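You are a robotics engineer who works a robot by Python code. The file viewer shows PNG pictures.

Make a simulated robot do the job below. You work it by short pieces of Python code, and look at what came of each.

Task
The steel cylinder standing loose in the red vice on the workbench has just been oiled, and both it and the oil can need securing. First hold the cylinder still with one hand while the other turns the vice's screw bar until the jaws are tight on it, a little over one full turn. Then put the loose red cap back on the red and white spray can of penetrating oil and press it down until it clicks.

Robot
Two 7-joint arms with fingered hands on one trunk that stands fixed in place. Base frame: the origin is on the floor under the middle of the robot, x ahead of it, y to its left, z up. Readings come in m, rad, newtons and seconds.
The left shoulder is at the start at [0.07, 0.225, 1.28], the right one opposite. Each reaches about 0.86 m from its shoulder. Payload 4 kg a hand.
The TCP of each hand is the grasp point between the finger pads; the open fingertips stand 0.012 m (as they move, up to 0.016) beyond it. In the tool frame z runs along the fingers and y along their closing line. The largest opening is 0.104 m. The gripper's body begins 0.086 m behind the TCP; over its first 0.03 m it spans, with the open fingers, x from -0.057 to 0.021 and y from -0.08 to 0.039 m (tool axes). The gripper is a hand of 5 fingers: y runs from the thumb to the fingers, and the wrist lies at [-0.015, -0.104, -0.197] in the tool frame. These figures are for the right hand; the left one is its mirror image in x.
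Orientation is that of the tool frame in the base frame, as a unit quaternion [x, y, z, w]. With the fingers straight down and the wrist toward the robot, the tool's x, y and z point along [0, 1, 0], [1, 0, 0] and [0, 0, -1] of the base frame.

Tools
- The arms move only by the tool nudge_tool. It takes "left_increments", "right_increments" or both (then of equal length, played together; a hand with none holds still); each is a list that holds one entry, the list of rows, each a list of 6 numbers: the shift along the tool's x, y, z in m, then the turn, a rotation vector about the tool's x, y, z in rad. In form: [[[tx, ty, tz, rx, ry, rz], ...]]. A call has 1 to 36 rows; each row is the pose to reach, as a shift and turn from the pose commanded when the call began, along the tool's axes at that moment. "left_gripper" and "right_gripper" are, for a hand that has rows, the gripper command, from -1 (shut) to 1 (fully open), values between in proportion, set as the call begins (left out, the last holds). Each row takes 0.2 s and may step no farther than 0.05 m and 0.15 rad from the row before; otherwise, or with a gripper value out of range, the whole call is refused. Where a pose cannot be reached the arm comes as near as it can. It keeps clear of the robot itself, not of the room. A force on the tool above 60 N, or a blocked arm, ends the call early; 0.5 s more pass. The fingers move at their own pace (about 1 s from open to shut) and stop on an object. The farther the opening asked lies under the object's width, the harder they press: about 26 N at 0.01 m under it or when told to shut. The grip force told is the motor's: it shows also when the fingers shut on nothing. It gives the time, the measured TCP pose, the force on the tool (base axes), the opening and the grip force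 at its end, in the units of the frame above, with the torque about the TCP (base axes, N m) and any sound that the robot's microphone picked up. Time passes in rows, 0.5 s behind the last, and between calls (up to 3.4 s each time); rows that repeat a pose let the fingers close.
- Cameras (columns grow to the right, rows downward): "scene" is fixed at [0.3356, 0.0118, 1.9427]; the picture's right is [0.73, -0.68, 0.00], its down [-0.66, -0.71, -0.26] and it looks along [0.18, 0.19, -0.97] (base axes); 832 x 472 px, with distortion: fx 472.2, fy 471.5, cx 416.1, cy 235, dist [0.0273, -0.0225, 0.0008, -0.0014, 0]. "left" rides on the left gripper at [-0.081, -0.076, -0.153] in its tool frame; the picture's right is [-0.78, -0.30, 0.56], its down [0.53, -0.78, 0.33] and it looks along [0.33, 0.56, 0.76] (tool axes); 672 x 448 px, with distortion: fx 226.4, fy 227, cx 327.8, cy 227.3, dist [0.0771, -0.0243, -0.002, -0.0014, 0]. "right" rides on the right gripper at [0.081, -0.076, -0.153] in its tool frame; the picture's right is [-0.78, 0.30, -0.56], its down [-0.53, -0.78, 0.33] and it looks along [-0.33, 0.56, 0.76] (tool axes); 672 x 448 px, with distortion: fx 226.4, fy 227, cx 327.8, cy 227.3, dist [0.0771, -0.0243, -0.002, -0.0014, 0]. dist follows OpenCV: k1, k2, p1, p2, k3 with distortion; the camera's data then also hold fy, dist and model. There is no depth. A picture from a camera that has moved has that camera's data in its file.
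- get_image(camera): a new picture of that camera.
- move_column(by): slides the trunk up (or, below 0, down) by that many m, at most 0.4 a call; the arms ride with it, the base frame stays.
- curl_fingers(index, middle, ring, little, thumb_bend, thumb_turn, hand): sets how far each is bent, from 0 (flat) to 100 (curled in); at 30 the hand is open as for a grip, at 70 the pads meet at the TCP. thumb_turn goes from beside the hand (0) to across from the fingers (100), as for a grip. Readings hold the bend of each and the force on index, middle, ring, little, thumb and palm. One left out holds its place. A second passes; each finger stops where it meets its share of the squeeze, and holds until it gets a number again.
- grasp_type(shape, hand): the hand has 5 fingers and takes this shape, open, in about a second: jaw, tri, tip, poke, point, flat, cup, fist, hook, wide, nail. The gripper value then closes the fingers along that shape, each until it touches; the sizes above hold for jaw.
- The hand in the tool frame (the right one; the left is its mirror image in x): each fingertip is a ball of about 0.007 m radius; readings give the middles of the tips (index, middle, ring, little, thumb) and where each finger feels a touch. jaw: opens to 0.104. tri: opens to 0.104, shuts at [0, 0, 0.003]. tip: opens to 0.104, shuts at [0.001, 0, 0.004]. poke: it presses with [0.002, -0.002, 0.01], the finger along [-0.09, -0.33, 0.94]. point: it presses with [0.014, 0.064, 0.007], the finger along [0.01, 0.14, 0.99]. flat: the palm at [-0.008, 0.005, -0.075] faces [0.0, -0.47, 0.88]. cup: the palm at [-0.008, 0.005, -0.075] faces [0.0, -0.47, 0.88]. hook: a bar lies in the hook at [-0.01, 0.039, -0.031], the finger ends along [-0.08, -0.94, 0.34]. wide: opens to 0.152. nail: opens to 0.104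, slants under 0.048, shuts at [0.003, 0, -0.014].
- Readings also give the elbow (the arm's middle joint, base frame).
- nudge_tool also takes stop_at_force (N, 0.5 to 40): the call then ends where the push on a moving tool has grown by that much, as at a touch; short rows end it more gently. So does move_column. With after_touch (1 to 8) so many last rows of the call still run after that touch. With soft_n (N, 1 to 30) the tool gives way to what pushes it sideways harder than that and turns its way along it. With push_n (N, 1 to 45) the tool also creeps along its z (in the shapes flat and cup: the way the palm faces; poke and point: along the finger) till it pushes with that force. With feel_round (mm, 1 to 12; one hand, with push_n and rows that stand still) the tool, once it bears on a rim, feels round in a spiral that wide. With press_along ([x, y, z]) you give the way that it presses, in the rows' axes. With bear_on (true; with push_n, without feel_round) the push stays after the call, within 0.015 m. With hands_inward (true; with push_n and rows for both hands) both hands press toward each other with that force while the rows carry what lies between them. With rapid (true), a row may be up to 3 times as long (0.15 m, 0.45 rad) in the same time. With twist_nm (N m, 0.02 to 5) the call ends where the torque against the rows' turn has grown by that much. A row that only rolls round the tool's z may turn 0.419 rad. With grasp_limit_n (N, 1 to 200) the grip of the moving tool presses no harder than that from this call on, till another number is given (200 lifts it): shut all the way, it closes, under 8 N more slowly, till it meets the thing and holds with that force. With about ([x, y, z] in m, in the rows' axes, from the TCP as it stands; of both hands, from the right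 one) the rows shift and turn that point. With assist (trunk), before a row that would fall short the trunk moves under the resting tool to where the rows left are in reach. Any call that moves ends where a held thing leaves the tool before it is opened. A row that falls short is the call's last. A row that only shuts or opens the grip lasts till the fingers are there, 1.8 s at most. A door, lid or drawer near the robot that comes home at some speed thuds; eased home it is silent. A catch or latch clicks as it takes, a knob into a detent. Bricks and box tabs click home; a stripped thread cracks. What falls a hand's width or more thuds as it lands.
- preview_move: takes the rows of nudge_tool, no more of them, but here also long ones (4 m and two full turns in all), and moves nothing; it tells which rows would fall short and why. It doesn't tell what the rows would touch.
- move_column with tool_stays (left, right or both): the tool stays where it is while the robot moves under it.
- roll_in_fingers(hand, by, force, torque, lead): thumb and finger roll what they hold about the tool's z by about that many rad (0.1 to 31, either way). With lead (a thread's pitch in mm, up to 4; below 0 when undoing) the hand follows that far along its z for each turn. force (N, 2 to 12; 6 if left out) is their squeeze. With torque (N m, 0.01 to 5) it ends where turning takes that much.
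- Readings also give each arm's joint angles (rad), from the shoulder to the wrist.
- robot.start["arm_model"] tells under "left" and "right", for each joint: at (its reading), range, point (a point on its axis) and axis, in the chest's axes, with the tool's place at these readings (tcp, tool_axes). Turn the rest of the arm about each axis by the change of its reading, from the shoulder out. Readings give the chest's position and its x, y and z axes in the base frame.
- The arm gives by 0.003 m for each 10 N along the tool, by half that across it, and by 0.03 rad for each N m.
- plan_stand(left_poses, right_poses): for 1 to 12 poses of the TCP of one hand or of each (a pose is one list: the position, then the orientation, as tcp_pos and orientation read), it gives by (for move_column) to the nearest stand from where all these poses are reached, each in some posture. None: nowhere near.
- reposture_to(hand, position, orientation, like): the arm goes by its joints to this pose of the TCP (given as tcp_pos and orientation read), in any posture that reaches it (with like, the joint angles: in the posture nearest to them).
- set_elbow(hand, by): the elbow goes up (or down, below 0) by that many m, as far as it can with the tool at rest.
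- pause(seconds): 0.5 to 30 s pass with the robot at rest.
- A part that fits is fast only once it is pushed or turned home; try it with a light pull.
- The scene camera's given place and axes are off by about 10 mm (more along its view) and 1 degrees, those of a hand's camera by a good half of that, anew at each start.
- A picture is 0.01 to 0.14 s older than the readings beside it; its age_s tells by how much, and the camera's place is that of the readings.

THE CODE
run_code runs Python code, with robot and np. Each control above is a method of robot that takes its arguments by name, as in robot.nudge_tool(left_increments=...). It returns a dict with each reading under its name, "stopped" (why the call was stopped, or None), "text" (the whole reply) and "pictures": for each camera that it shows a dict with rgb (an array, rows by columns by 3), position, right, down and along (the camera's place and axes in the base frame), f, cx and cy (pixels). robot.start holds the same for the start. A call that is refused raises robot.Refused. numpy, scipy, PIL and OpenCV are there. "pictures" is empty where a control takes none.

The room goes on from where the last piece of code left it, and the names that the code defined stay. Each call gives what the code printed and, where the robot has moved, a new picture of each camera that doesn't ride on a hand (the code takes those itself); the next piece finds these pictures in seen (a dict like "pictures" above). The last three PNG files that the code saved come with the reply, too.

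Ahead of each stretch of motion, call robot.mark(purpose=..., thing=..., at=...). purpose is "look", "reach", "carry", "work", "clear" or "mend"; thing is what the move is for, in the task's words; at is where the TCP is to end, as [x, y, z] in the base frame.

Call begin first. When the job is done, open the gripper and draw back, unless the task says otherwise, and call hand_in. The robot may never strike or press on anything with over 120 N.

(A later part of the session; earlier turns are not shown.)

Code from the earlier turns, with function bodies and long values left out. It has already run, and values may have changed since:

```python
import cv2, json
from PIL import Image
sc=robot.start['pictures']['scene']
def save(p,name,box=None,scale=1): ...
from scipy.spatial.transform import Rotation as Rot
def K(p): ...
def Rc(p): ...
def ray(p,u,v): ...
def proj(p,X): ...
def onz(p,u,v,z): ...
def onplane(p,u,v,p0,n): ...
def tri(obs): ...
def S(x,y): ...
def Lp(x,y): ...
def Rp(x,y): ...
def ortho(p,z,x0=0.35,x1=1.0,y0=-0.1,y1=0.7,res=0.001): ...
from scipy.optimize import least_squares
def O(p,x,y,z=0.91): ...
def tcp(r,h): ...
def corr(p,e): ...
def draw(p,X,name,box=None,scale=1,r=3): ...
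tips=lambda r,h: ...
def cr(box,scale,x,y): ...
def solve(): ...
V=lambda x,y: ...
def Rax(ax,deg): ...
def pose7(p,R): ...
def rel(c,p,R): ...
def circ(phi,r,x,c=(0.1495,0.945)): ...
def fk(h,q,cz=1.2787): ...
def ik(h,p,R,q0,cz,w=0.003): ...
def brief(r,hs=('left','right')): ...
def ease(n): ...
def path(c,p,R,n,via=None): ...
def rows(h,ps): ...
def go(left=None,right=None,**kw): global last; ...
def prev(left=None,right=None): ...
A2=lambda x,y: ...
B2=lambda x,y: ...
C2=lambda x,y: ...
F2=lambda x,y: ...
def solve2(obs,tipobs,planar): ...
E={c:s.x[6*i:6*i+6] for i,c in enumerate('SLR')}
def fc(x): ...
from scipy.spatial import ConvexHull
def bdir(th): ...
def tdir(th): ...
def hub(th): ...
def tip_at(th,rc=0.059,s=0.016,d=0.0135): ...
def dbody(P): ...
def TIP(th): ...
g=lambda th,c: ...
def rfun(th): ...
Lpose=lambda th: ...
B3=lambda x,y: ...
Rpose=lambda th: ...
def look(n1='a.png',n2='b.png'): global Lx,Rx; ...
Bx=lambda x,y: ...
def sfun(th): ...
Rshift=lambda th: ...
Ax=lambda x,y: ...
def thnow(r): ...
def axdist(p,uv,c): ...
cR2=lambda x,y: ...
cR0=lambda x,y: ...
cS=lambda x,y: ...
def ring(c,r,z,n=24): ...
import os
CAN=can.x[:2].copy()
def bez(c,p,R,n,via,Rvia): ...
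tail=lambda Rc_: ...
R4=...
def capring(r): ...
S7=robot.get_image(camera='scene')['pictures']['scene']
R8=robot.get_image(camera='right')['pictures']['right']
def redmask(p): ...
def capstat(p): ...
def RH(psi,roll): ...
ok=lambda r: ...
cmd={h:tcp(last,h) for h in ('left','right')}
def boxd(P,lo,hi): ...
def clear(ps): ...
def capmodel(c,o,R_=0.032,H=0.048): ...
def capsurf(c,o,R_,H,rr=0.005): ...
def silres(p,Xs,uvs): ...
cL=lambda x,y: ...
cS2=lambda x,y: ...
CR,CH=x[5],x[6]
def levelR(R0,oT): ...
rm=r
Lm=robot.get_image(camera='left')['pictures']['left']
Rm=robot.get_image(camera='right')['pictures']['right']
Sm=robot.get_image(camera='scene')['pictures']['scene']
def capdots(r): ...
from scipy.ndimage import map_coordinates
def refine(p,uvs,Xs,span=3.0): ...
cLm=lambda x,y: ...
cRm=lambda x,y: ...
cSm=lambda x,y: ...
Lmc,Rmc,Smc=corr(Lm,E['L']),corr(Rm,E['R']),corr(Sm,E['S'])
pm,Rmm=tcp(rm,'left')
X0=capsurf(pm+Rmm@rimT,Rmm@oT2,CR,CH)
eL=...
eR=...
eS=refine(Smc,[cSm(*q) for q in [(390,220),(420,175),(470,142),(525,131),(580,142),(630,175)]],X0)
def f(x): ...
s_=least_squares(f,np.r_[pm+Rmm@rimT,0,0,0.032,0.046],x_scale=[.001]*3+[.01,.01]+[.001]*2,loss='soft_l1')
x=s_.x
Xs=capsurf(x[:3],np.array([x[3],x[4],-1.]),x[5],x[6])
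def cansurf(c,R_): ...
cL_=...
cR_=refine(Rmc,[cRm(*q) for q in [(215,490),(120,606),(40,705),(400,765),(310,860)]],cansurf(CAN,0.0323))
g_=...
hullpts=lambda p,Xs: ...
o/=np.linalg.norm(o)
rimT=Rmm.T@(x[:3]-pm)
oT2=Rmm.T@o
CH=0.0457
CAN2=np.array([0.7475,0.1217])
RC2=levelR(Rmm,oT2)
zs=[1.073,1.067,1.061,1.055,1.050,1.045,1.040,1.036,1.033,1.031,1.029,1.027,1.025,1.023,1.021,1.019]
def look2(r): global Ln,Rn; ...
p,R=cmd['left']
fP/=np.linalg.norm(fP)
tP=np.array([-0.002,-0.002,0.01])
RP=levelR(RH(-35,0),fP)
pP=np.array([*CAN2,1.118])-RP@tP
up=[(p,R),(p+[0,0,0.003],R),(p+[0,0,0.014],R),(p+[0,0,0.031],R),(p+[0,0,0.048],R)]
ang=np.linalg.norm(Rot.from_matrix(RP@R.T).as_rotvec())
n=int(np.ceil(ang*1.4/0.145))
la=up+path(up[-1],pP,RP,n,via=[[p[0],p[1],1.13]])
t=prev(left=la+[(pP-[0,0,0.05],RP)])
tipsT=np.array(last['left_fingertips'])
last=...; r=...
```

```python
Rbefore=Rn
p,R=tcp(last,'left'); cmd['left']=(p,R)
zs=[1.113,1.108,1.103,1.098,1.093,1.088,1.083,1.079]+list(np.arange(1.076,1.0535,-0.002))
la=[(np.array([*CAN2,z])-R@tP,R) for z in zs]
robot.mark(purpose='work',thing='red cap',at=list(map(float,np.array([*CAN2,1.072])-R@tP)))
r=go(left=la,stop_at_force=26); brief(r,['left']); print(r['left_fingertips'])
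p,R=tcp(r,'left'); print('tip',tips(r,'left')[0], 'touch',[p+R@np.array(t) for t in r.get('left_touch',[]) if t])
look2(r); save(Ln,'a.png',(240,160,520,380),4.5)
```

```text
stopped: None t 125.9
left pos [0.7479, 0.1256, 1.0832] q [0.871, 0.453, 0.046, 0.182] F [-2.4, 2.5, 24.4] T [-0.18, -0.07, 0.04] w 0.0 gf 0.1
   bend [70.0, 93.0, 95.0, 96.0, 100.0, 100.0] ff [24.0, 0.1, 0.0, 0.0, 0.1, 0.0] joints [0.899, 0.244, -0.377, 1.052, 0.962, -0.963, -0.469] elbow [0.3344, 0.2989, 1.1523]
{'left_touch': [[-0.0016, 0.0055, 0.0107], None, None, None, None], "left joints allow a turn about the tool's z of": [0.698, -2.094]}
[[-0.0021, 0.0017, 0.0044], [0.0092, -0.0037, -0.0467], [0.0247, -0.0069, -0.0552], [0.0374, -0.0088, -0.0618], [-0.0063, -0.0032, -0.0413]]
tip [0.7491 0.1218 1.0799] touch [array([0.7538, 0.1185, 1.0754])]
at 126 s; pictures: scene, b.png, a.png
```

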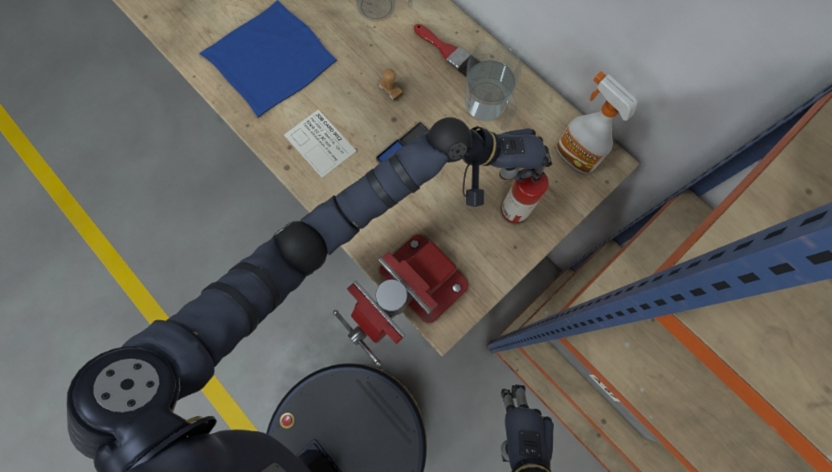

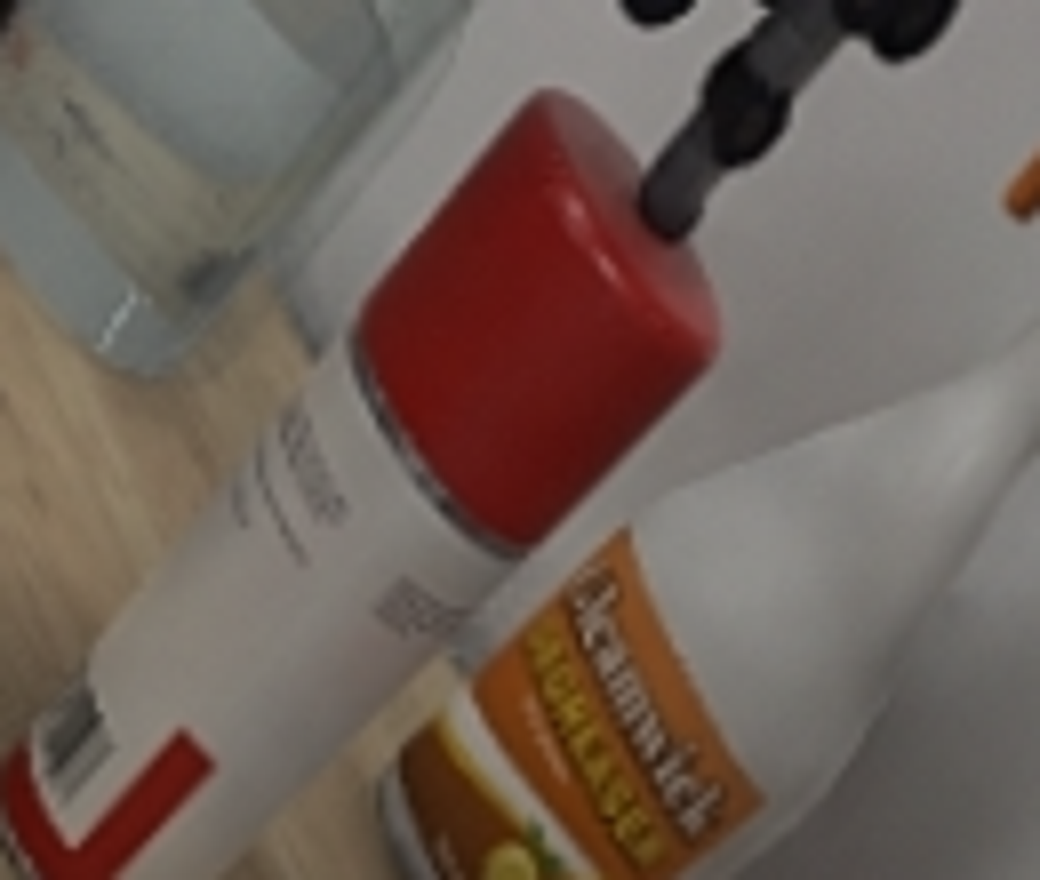

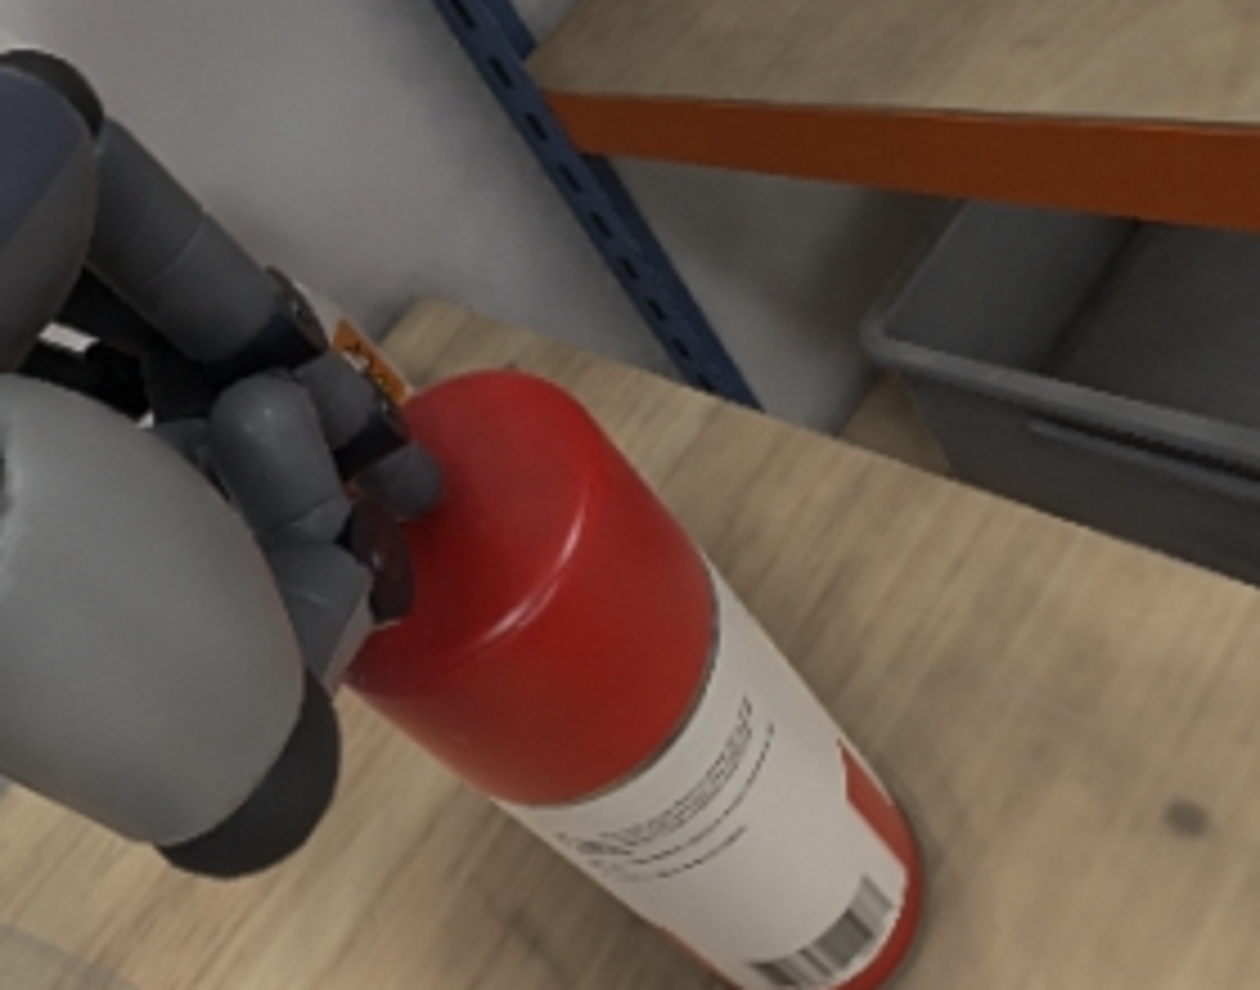

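```python
pc,Rc_=cmd['left']
la=[(pc+np.array([-0.00025,0.00025,-0.002])*k,Rc_) for k in range(1,6)]
robot.mark(purpose='work',thing='red cap',at=list(map(float,tcp(last,'left')[0])))
r=go(left=la,stop_at_force=14); brief(r,['left']); print('tip',tips(r,'left')[0])
look2(r); save(Ln,'a.png',(240,160,520,380),4.5)
```

```text
stopped: None t 127.4
left pos [0.7456, 0.1248, 1.0834] q [0.87, 0.452, 0.051, 0.19] F [-1.1, 2.1, 34.7] T [-0.25, -0.2, 0.0] w 0.0 gf 0.1
   bend [70.0, 93.0, 95.0, 96.0, 100.0, 100.0] ff [34.1, 0.0, 0.0, 0.0, 0.0, 0.1] joints [0.888, 0.246, -0.372, 1.058, 0.969, -0.948, -0.482] elbow [0.3296, 0.2978, 1.1497]
{'left_touch': [[-0.002, 0.0044, 0.0106], None, None, None, None], "left joints allow a turn about the tool's z of": [0.698, -2.094]}
tip [0.7477 0.1212 1.0802]
at 127 s; pictures: scene, b.png, a.png
```

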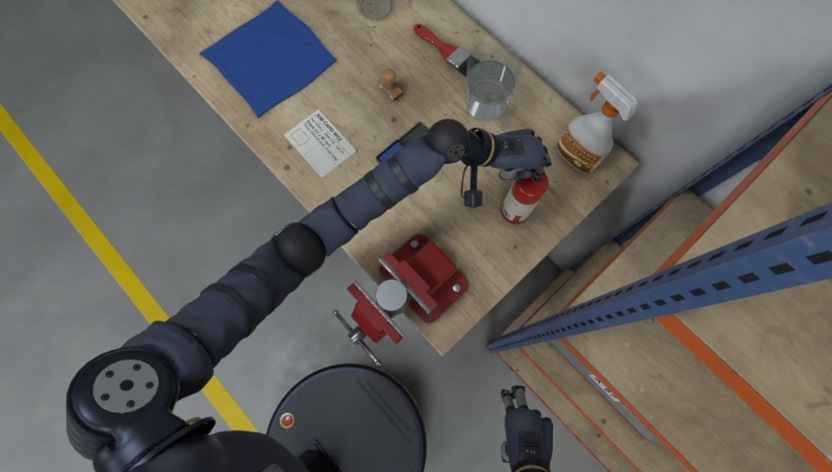

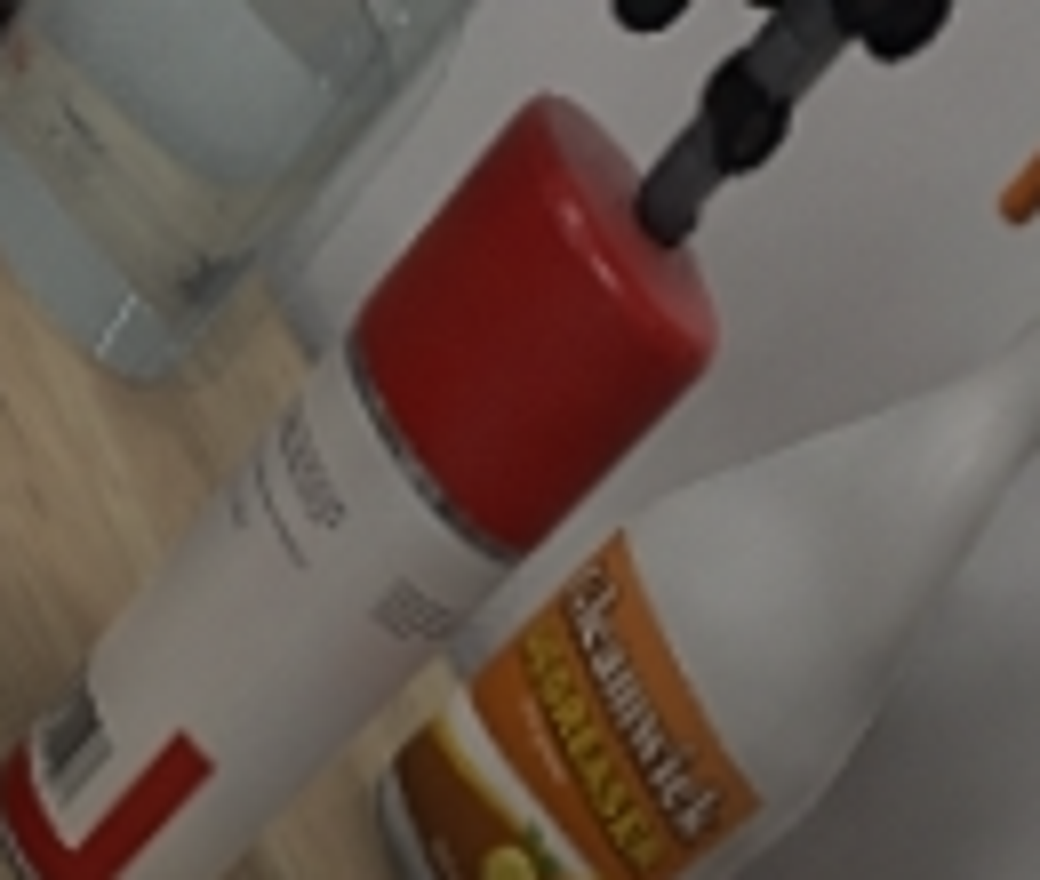

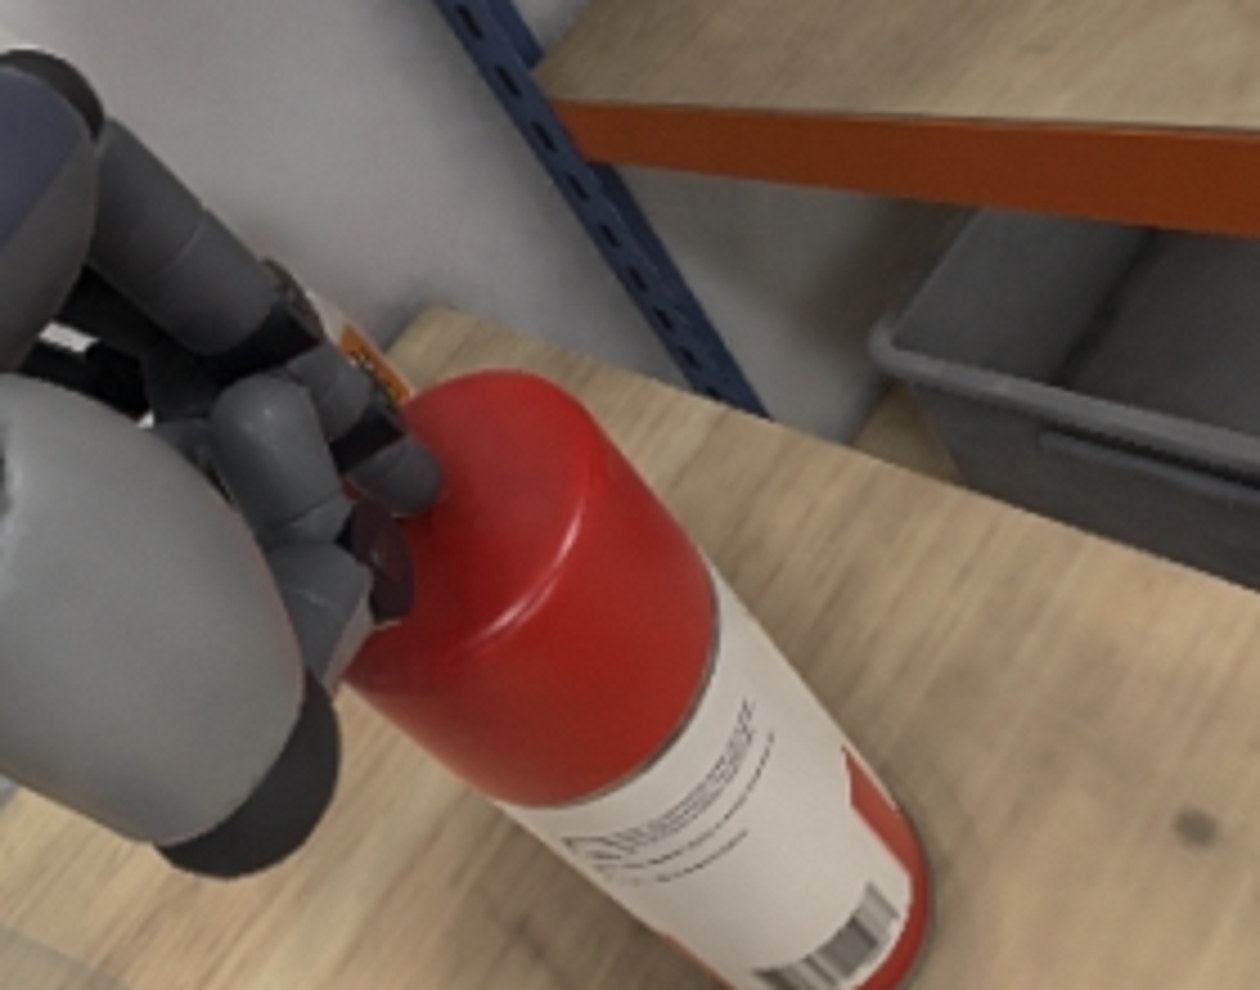

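```python
pc2,Rc2=cmd['left']
u0=np.array([*CAN2,1.10])-Rc2@tP
upl=[(pc,Rc2),(pc+[0,0,0.012],Rc2),(pc+[0,0,0.028],Rc2),(u0,Rc2)]
pend=np.array([0.58,0.30,1.19])
pth=path((u0,Rc2),pend,RH(-15,0),10,via=[[u0[0],u0[1],1.19]])
la=upl+pth
t=prev(left=la)
if t.startswith('every'):
    robot.mark(purpose='clear',thing='red cap and spray can',at=list(map(float,pend)))
    r=go(left=la); brief(r,['left'])
    r=robot.grasp_type(shape='jaw',hand='left'); last=r; print(r['left_bend'],r['left_grip_width'],r['right_grip_width'],r.get('heard'))
Lz=robot.get_image(camera='left')['pictures']['left']; Rz=robot.get_image(camera='right')['pictures']['right']; Sz=robot.get_image(camera='scene')['pictures']['scene']
save(Lz,'a.png',None,2); save(Rz,'b.png',None,2)
a=np.asarray(sc['rgb'])[0:380,180:650]; b=np.asarray(Sz['rgb'])[0:380,180:650]
Image.fromarray(np.hstack([a,b]).astype(np.uint8)).resize((1692,684),Image.BICUBIC).save('c.png')
```

```text
every row is in reach
left fingertips at the last pose, as now bent (base frame): [[0.583, 0.297, 1.186], [0.58, 0.309, 1.237], [0.58, 0.325, 1.245], [0.581, 0.338, 1.252], [0.576, 0.294, 1.231]]
stopped: None t 130.7
left pos [0.5809, 0.2995, 1.1905] q [0.793, 0.609, 0.002, 0.0] F [0.1, -0.4, 0.2] T [0.03, -0.02, -0.03] w 0.0 gf 0.1
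   bend [71.0, 93.0, 95.0, 96.0, 100.0, 100.0] ff [0.0, 0.0, 0.1, 0.1, 0.1, 0.1] joints [0.82, 0.693, -0.257, 1.796, 0.874, -1.707, 0.157] elbow [0.2696, 0.4314, 1.1793]
{"left joints allow a turn about the tool's z of": [2.618, -2.967]}
[32.0, 33.0, 37.0, 40.0, 35.0, 98.0] 0.0958 0.089 None
at 132 s; pictures: scene, a.png, b.png, c.png
```

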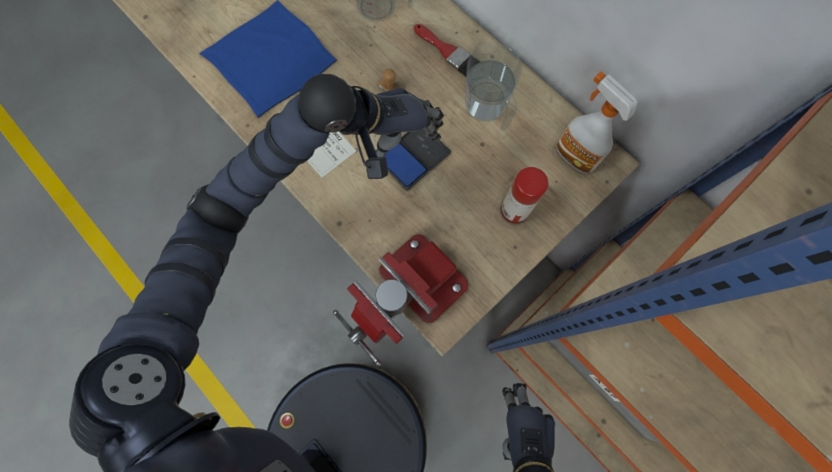

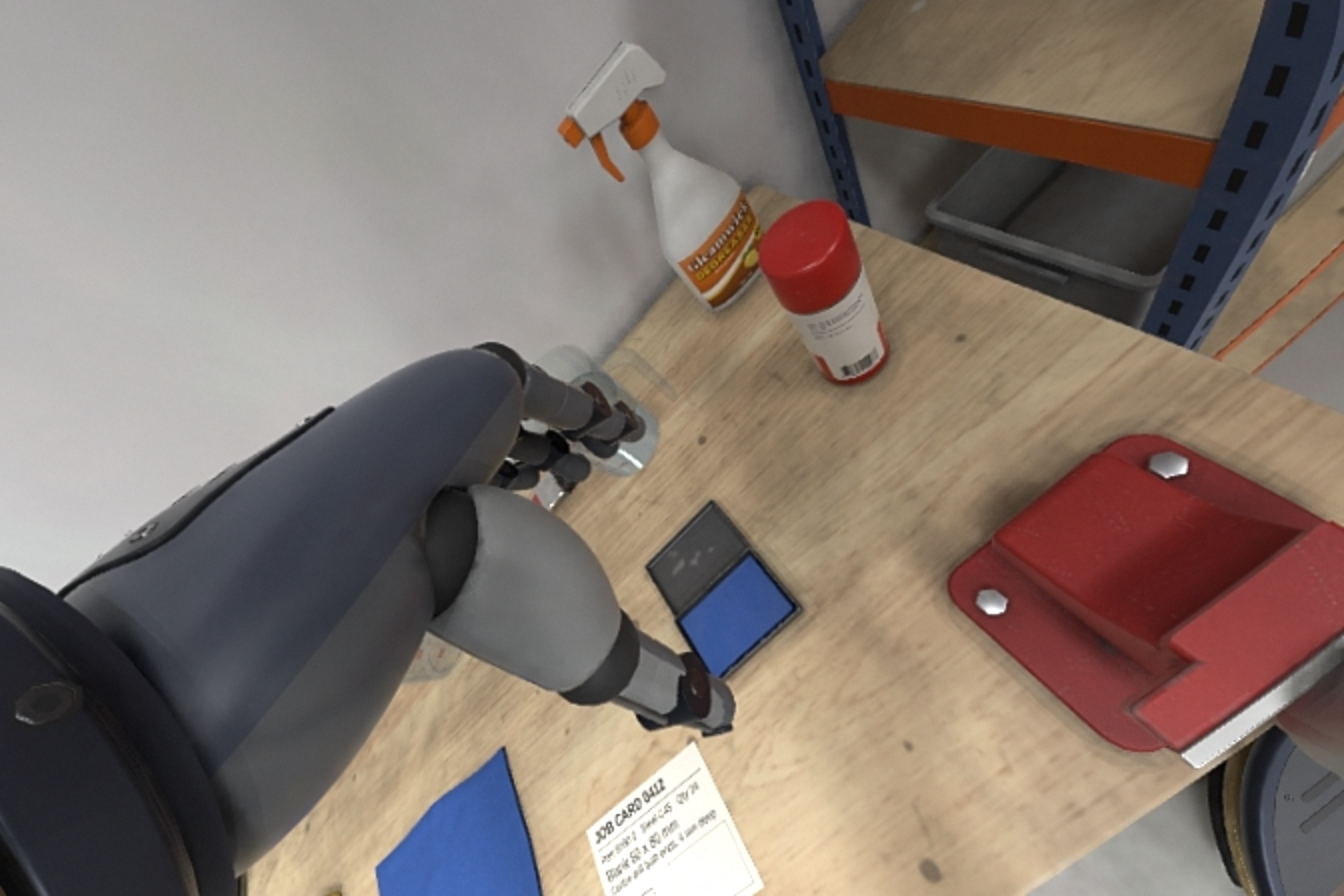

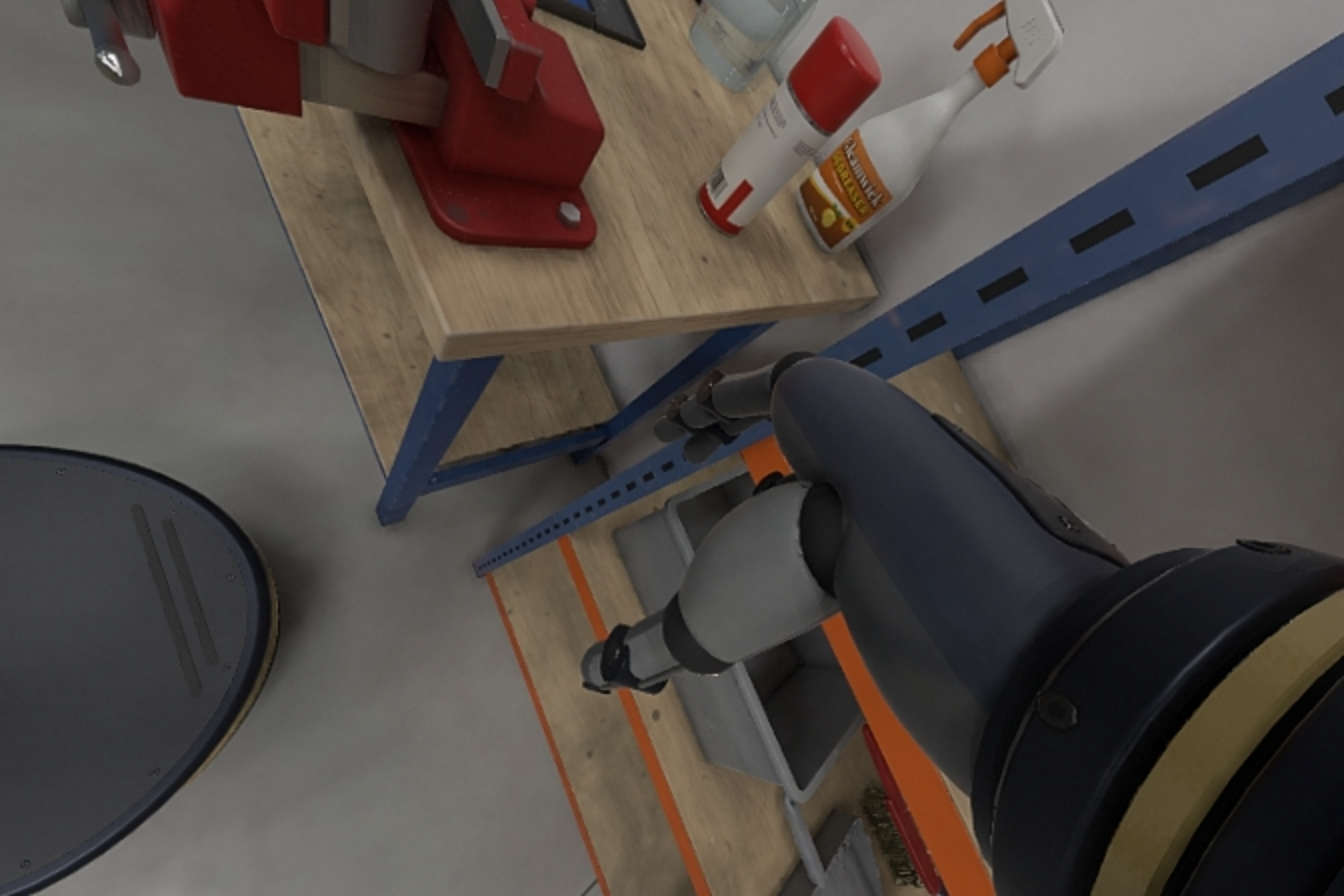

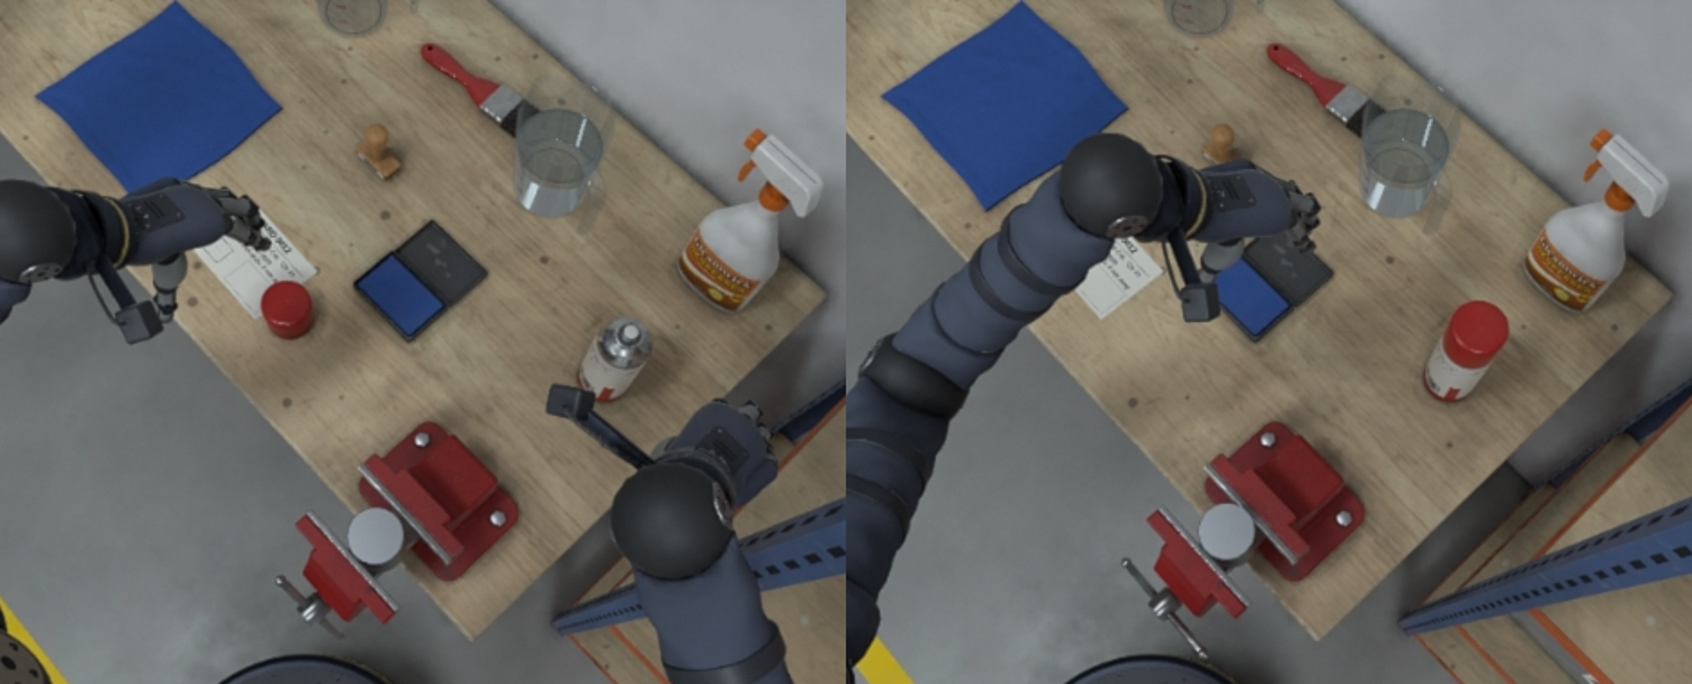

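```python
P=onplane(corr(Rz,E['R']),*F2(118,62),[0.2940,0,0],np.array([1.,0,0])); print(P)
print('predicted ball in right picture',proj(corr(Rz,E['R']),[0.2943,0.0808,0.9742])*2)
a=np.asarray(S7['rgb'])[260:380,320:440]; b=np.asarray(Sz['rgb'])[260:380,320:440]
Image.fromarray(np.hstack([a,b]).astype(np.uint8)).resize((1440,720),Image.BICUBIC).save('a.png')
save(Rz,'b.png',(340,0,470,125),7)
```

```text
[0.294  0.0346 1.0119]
predicted ball in right picture [[112.879   54.2817]]
at 132 s; pictures: a.png, b.png
```

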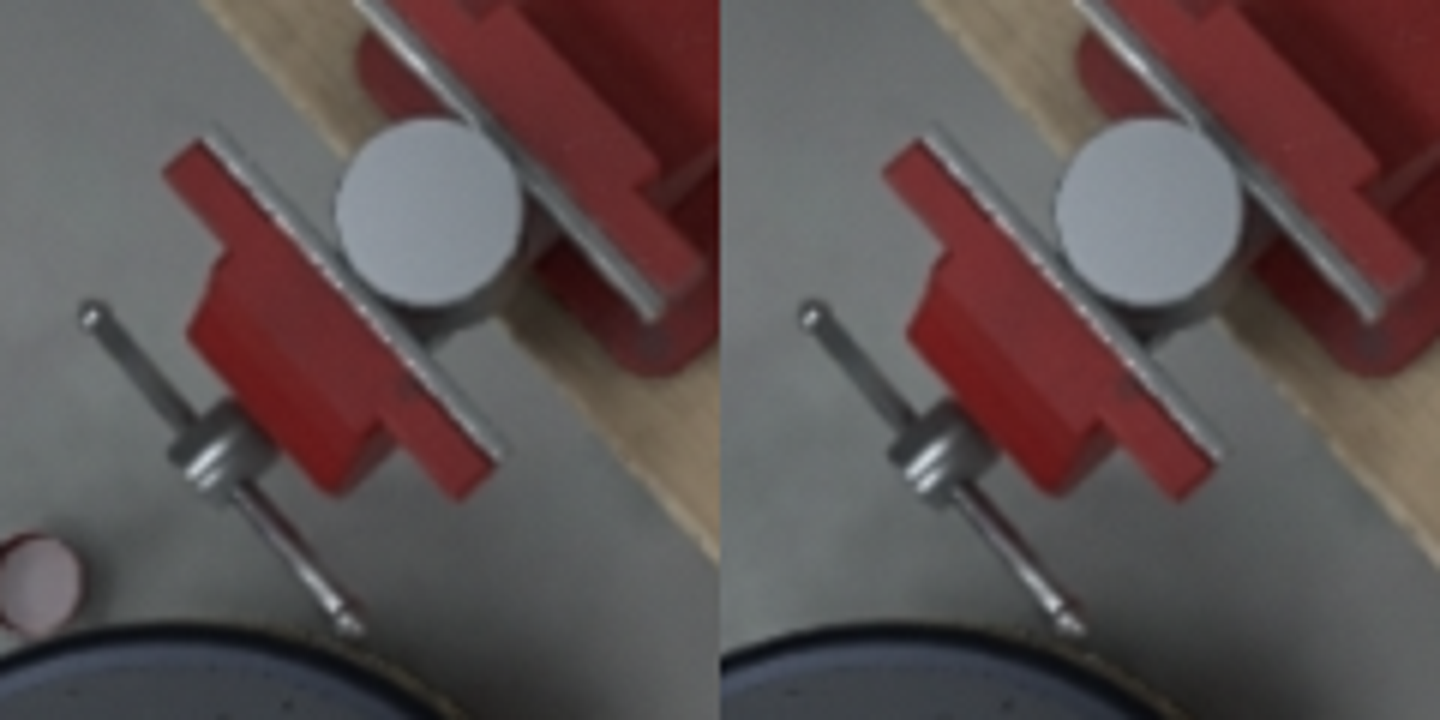

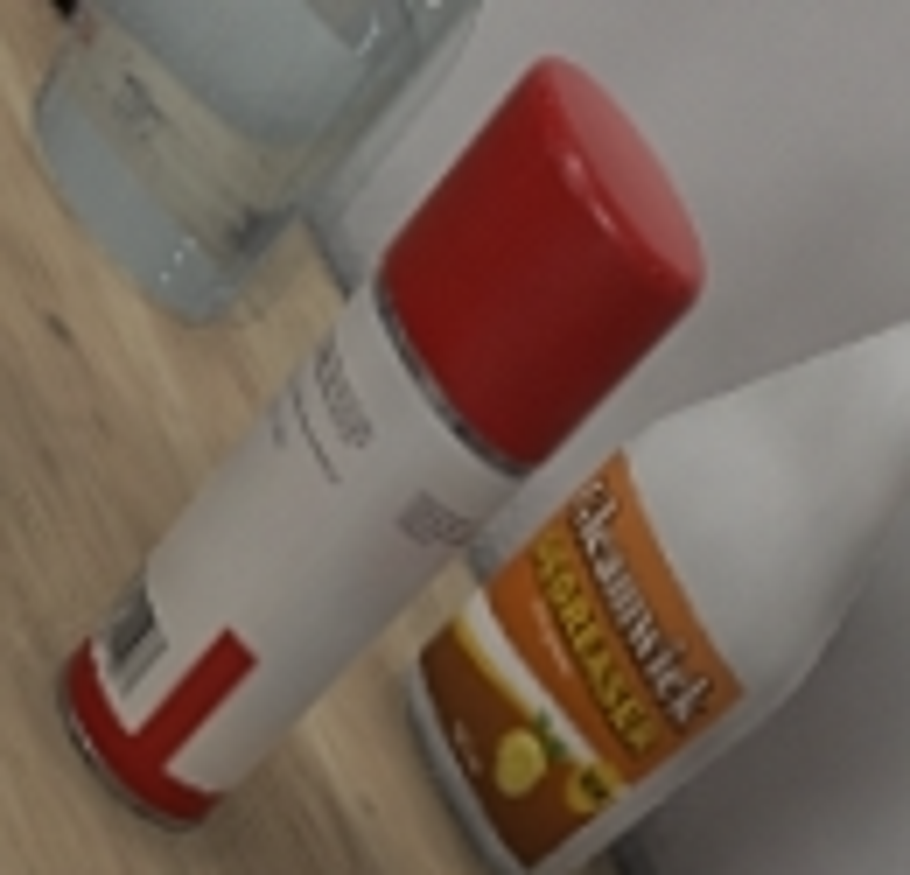

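```python
def barpts(th): return np.array([[0.2935,0.1508,0.9475]+bdir(th)*k for k in (0.03,0.0745)])
ims=[]
for p in (R4,R8,Rm,Rz):
    pc_=corr(p,E['R']); u,v=proj(pc_,barpts(69)[1])[0]; b=(int(u)-22,int(v)-28,int(u)+22,int(v)+22)
    draw(pc_,np.array([barpts(t)[1] for t in (60,64,68,72,76)]),'t.png',b,8,2); ims.append(np.array(Image.open('t.png')))
os.remove('t.png'); Image.fromarray(np.hstack(ims)).save('a.png')
pc_=corr(Rz,E['R'])
draw(pc_,np.array([[0.3137,0.115,0.931],[0.3137,0.115,0.970],[0.5186,0.0832,0.9185],[0.4014,0.0018,0.899],[0.2805,0.1508,0.9325]]+[barpts(t)[1] for t in (60,64,68,72,76)]),'b.png',(0,0,310,190),4.5,2)
g1=cv2.cvtColor(np.asarray(S7['rgb']).astype(np.uint8),cv2.COLOR_RGB2GRAY).astype(np.float32); g2=cv2.cvtColor(np.asarray(Sz['rgb']).astype(np.uint8),cv2.COLOR_RGB2GRAY).astype(np.float32)
for nme,(u,v) in dict(left_end=(335,312),right_end=(378,363),bolt=(414,244),hub=(355,337)).items():
    a=cv2.resize(g1[v-5:v+6,u-5:u+6],None,fx=10,fy=10,interpolation=cv2.INTER_CUBIC); b=cv2.resize(g2[v-8:v+9,u-8:u+9],None,fx=10,fy=10,interpolation=cv2.INTER_CUBIC)
    m=cv2.minMaxLoc(cv2.matchTemplate(b,a,cv2.TM_CCOEFF_NORMED)); print(nme,(np.array(m[3])-30)/10,round(m[1],3))
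print('px per degree',proj(Smc,barpts(69)[1])-proj(Smc,barpts(68)[1]),proj(Smc,barpts(249)[1])-proj(Smc,barpts(248)[1]))
```

```text
left_end [0. 0.] 0.998
right_end [0. 0.] 0.994
bolt [0. 0.] 1.0
hub [0. 0.] 0.982
px per degree [[0.2142 0.1956]] [[-0.2409 -0.2309]]
at 132 s; pictures: a.png, b.png
```

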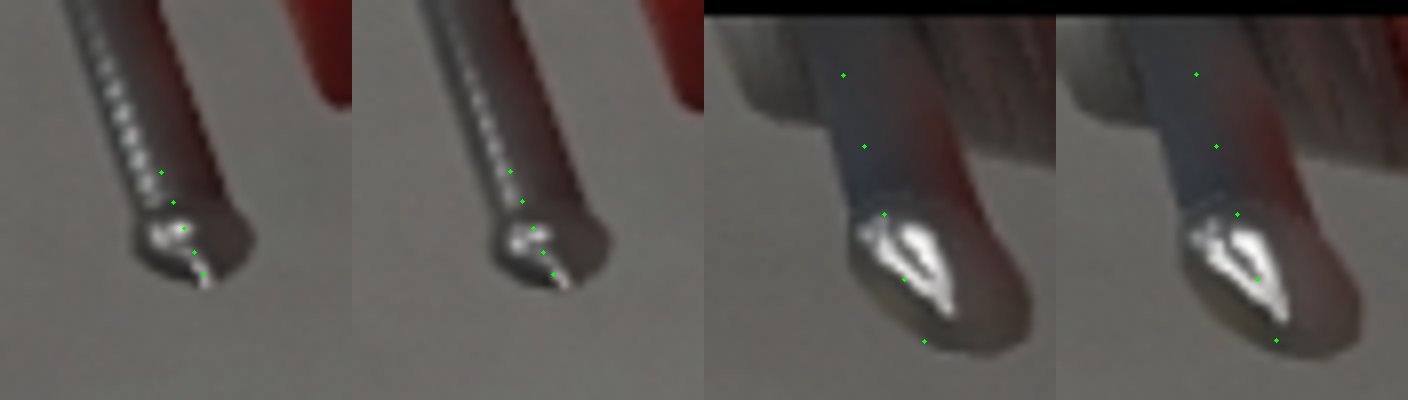

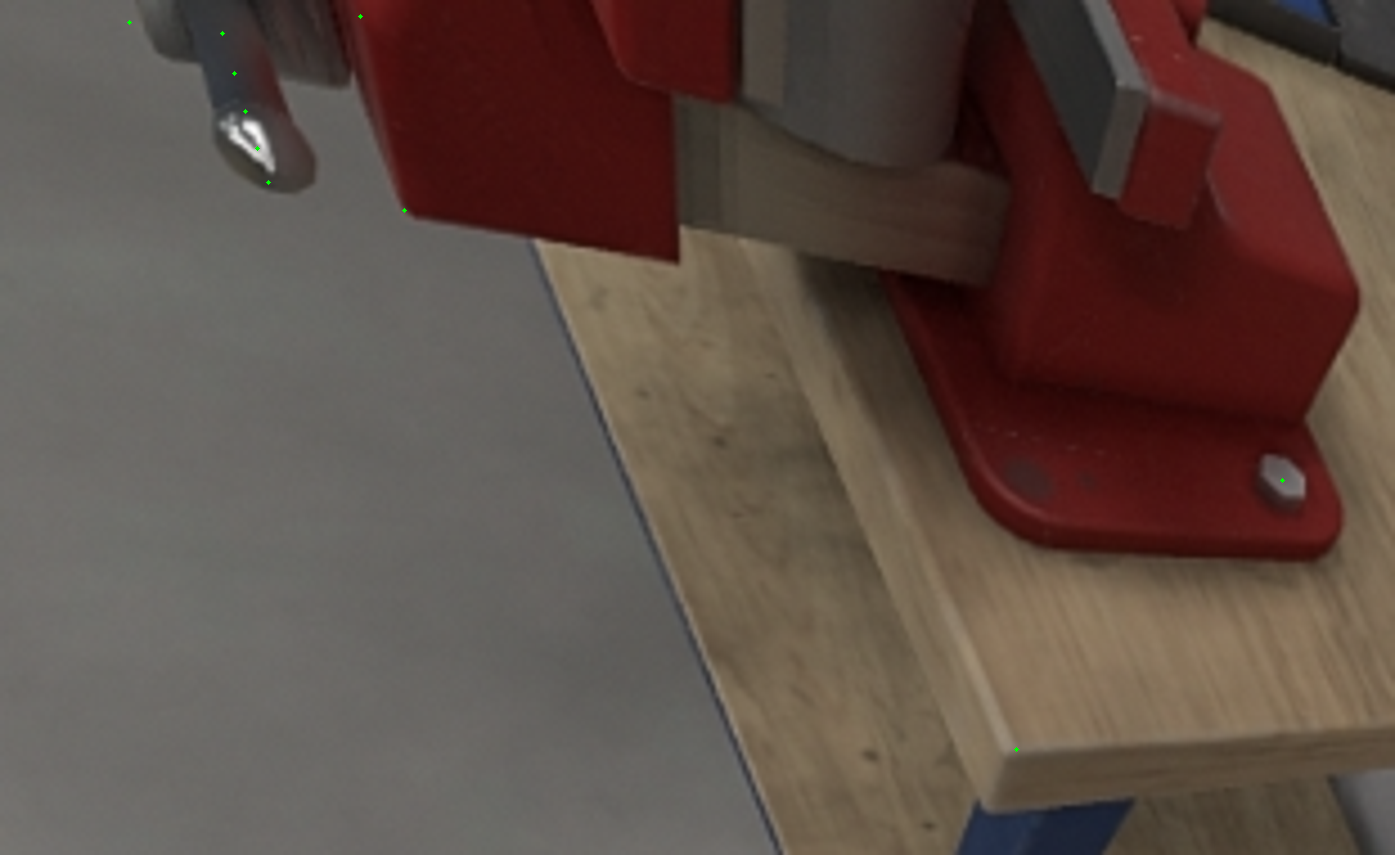

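Request:
hand_in()

```text
Handed in.
```

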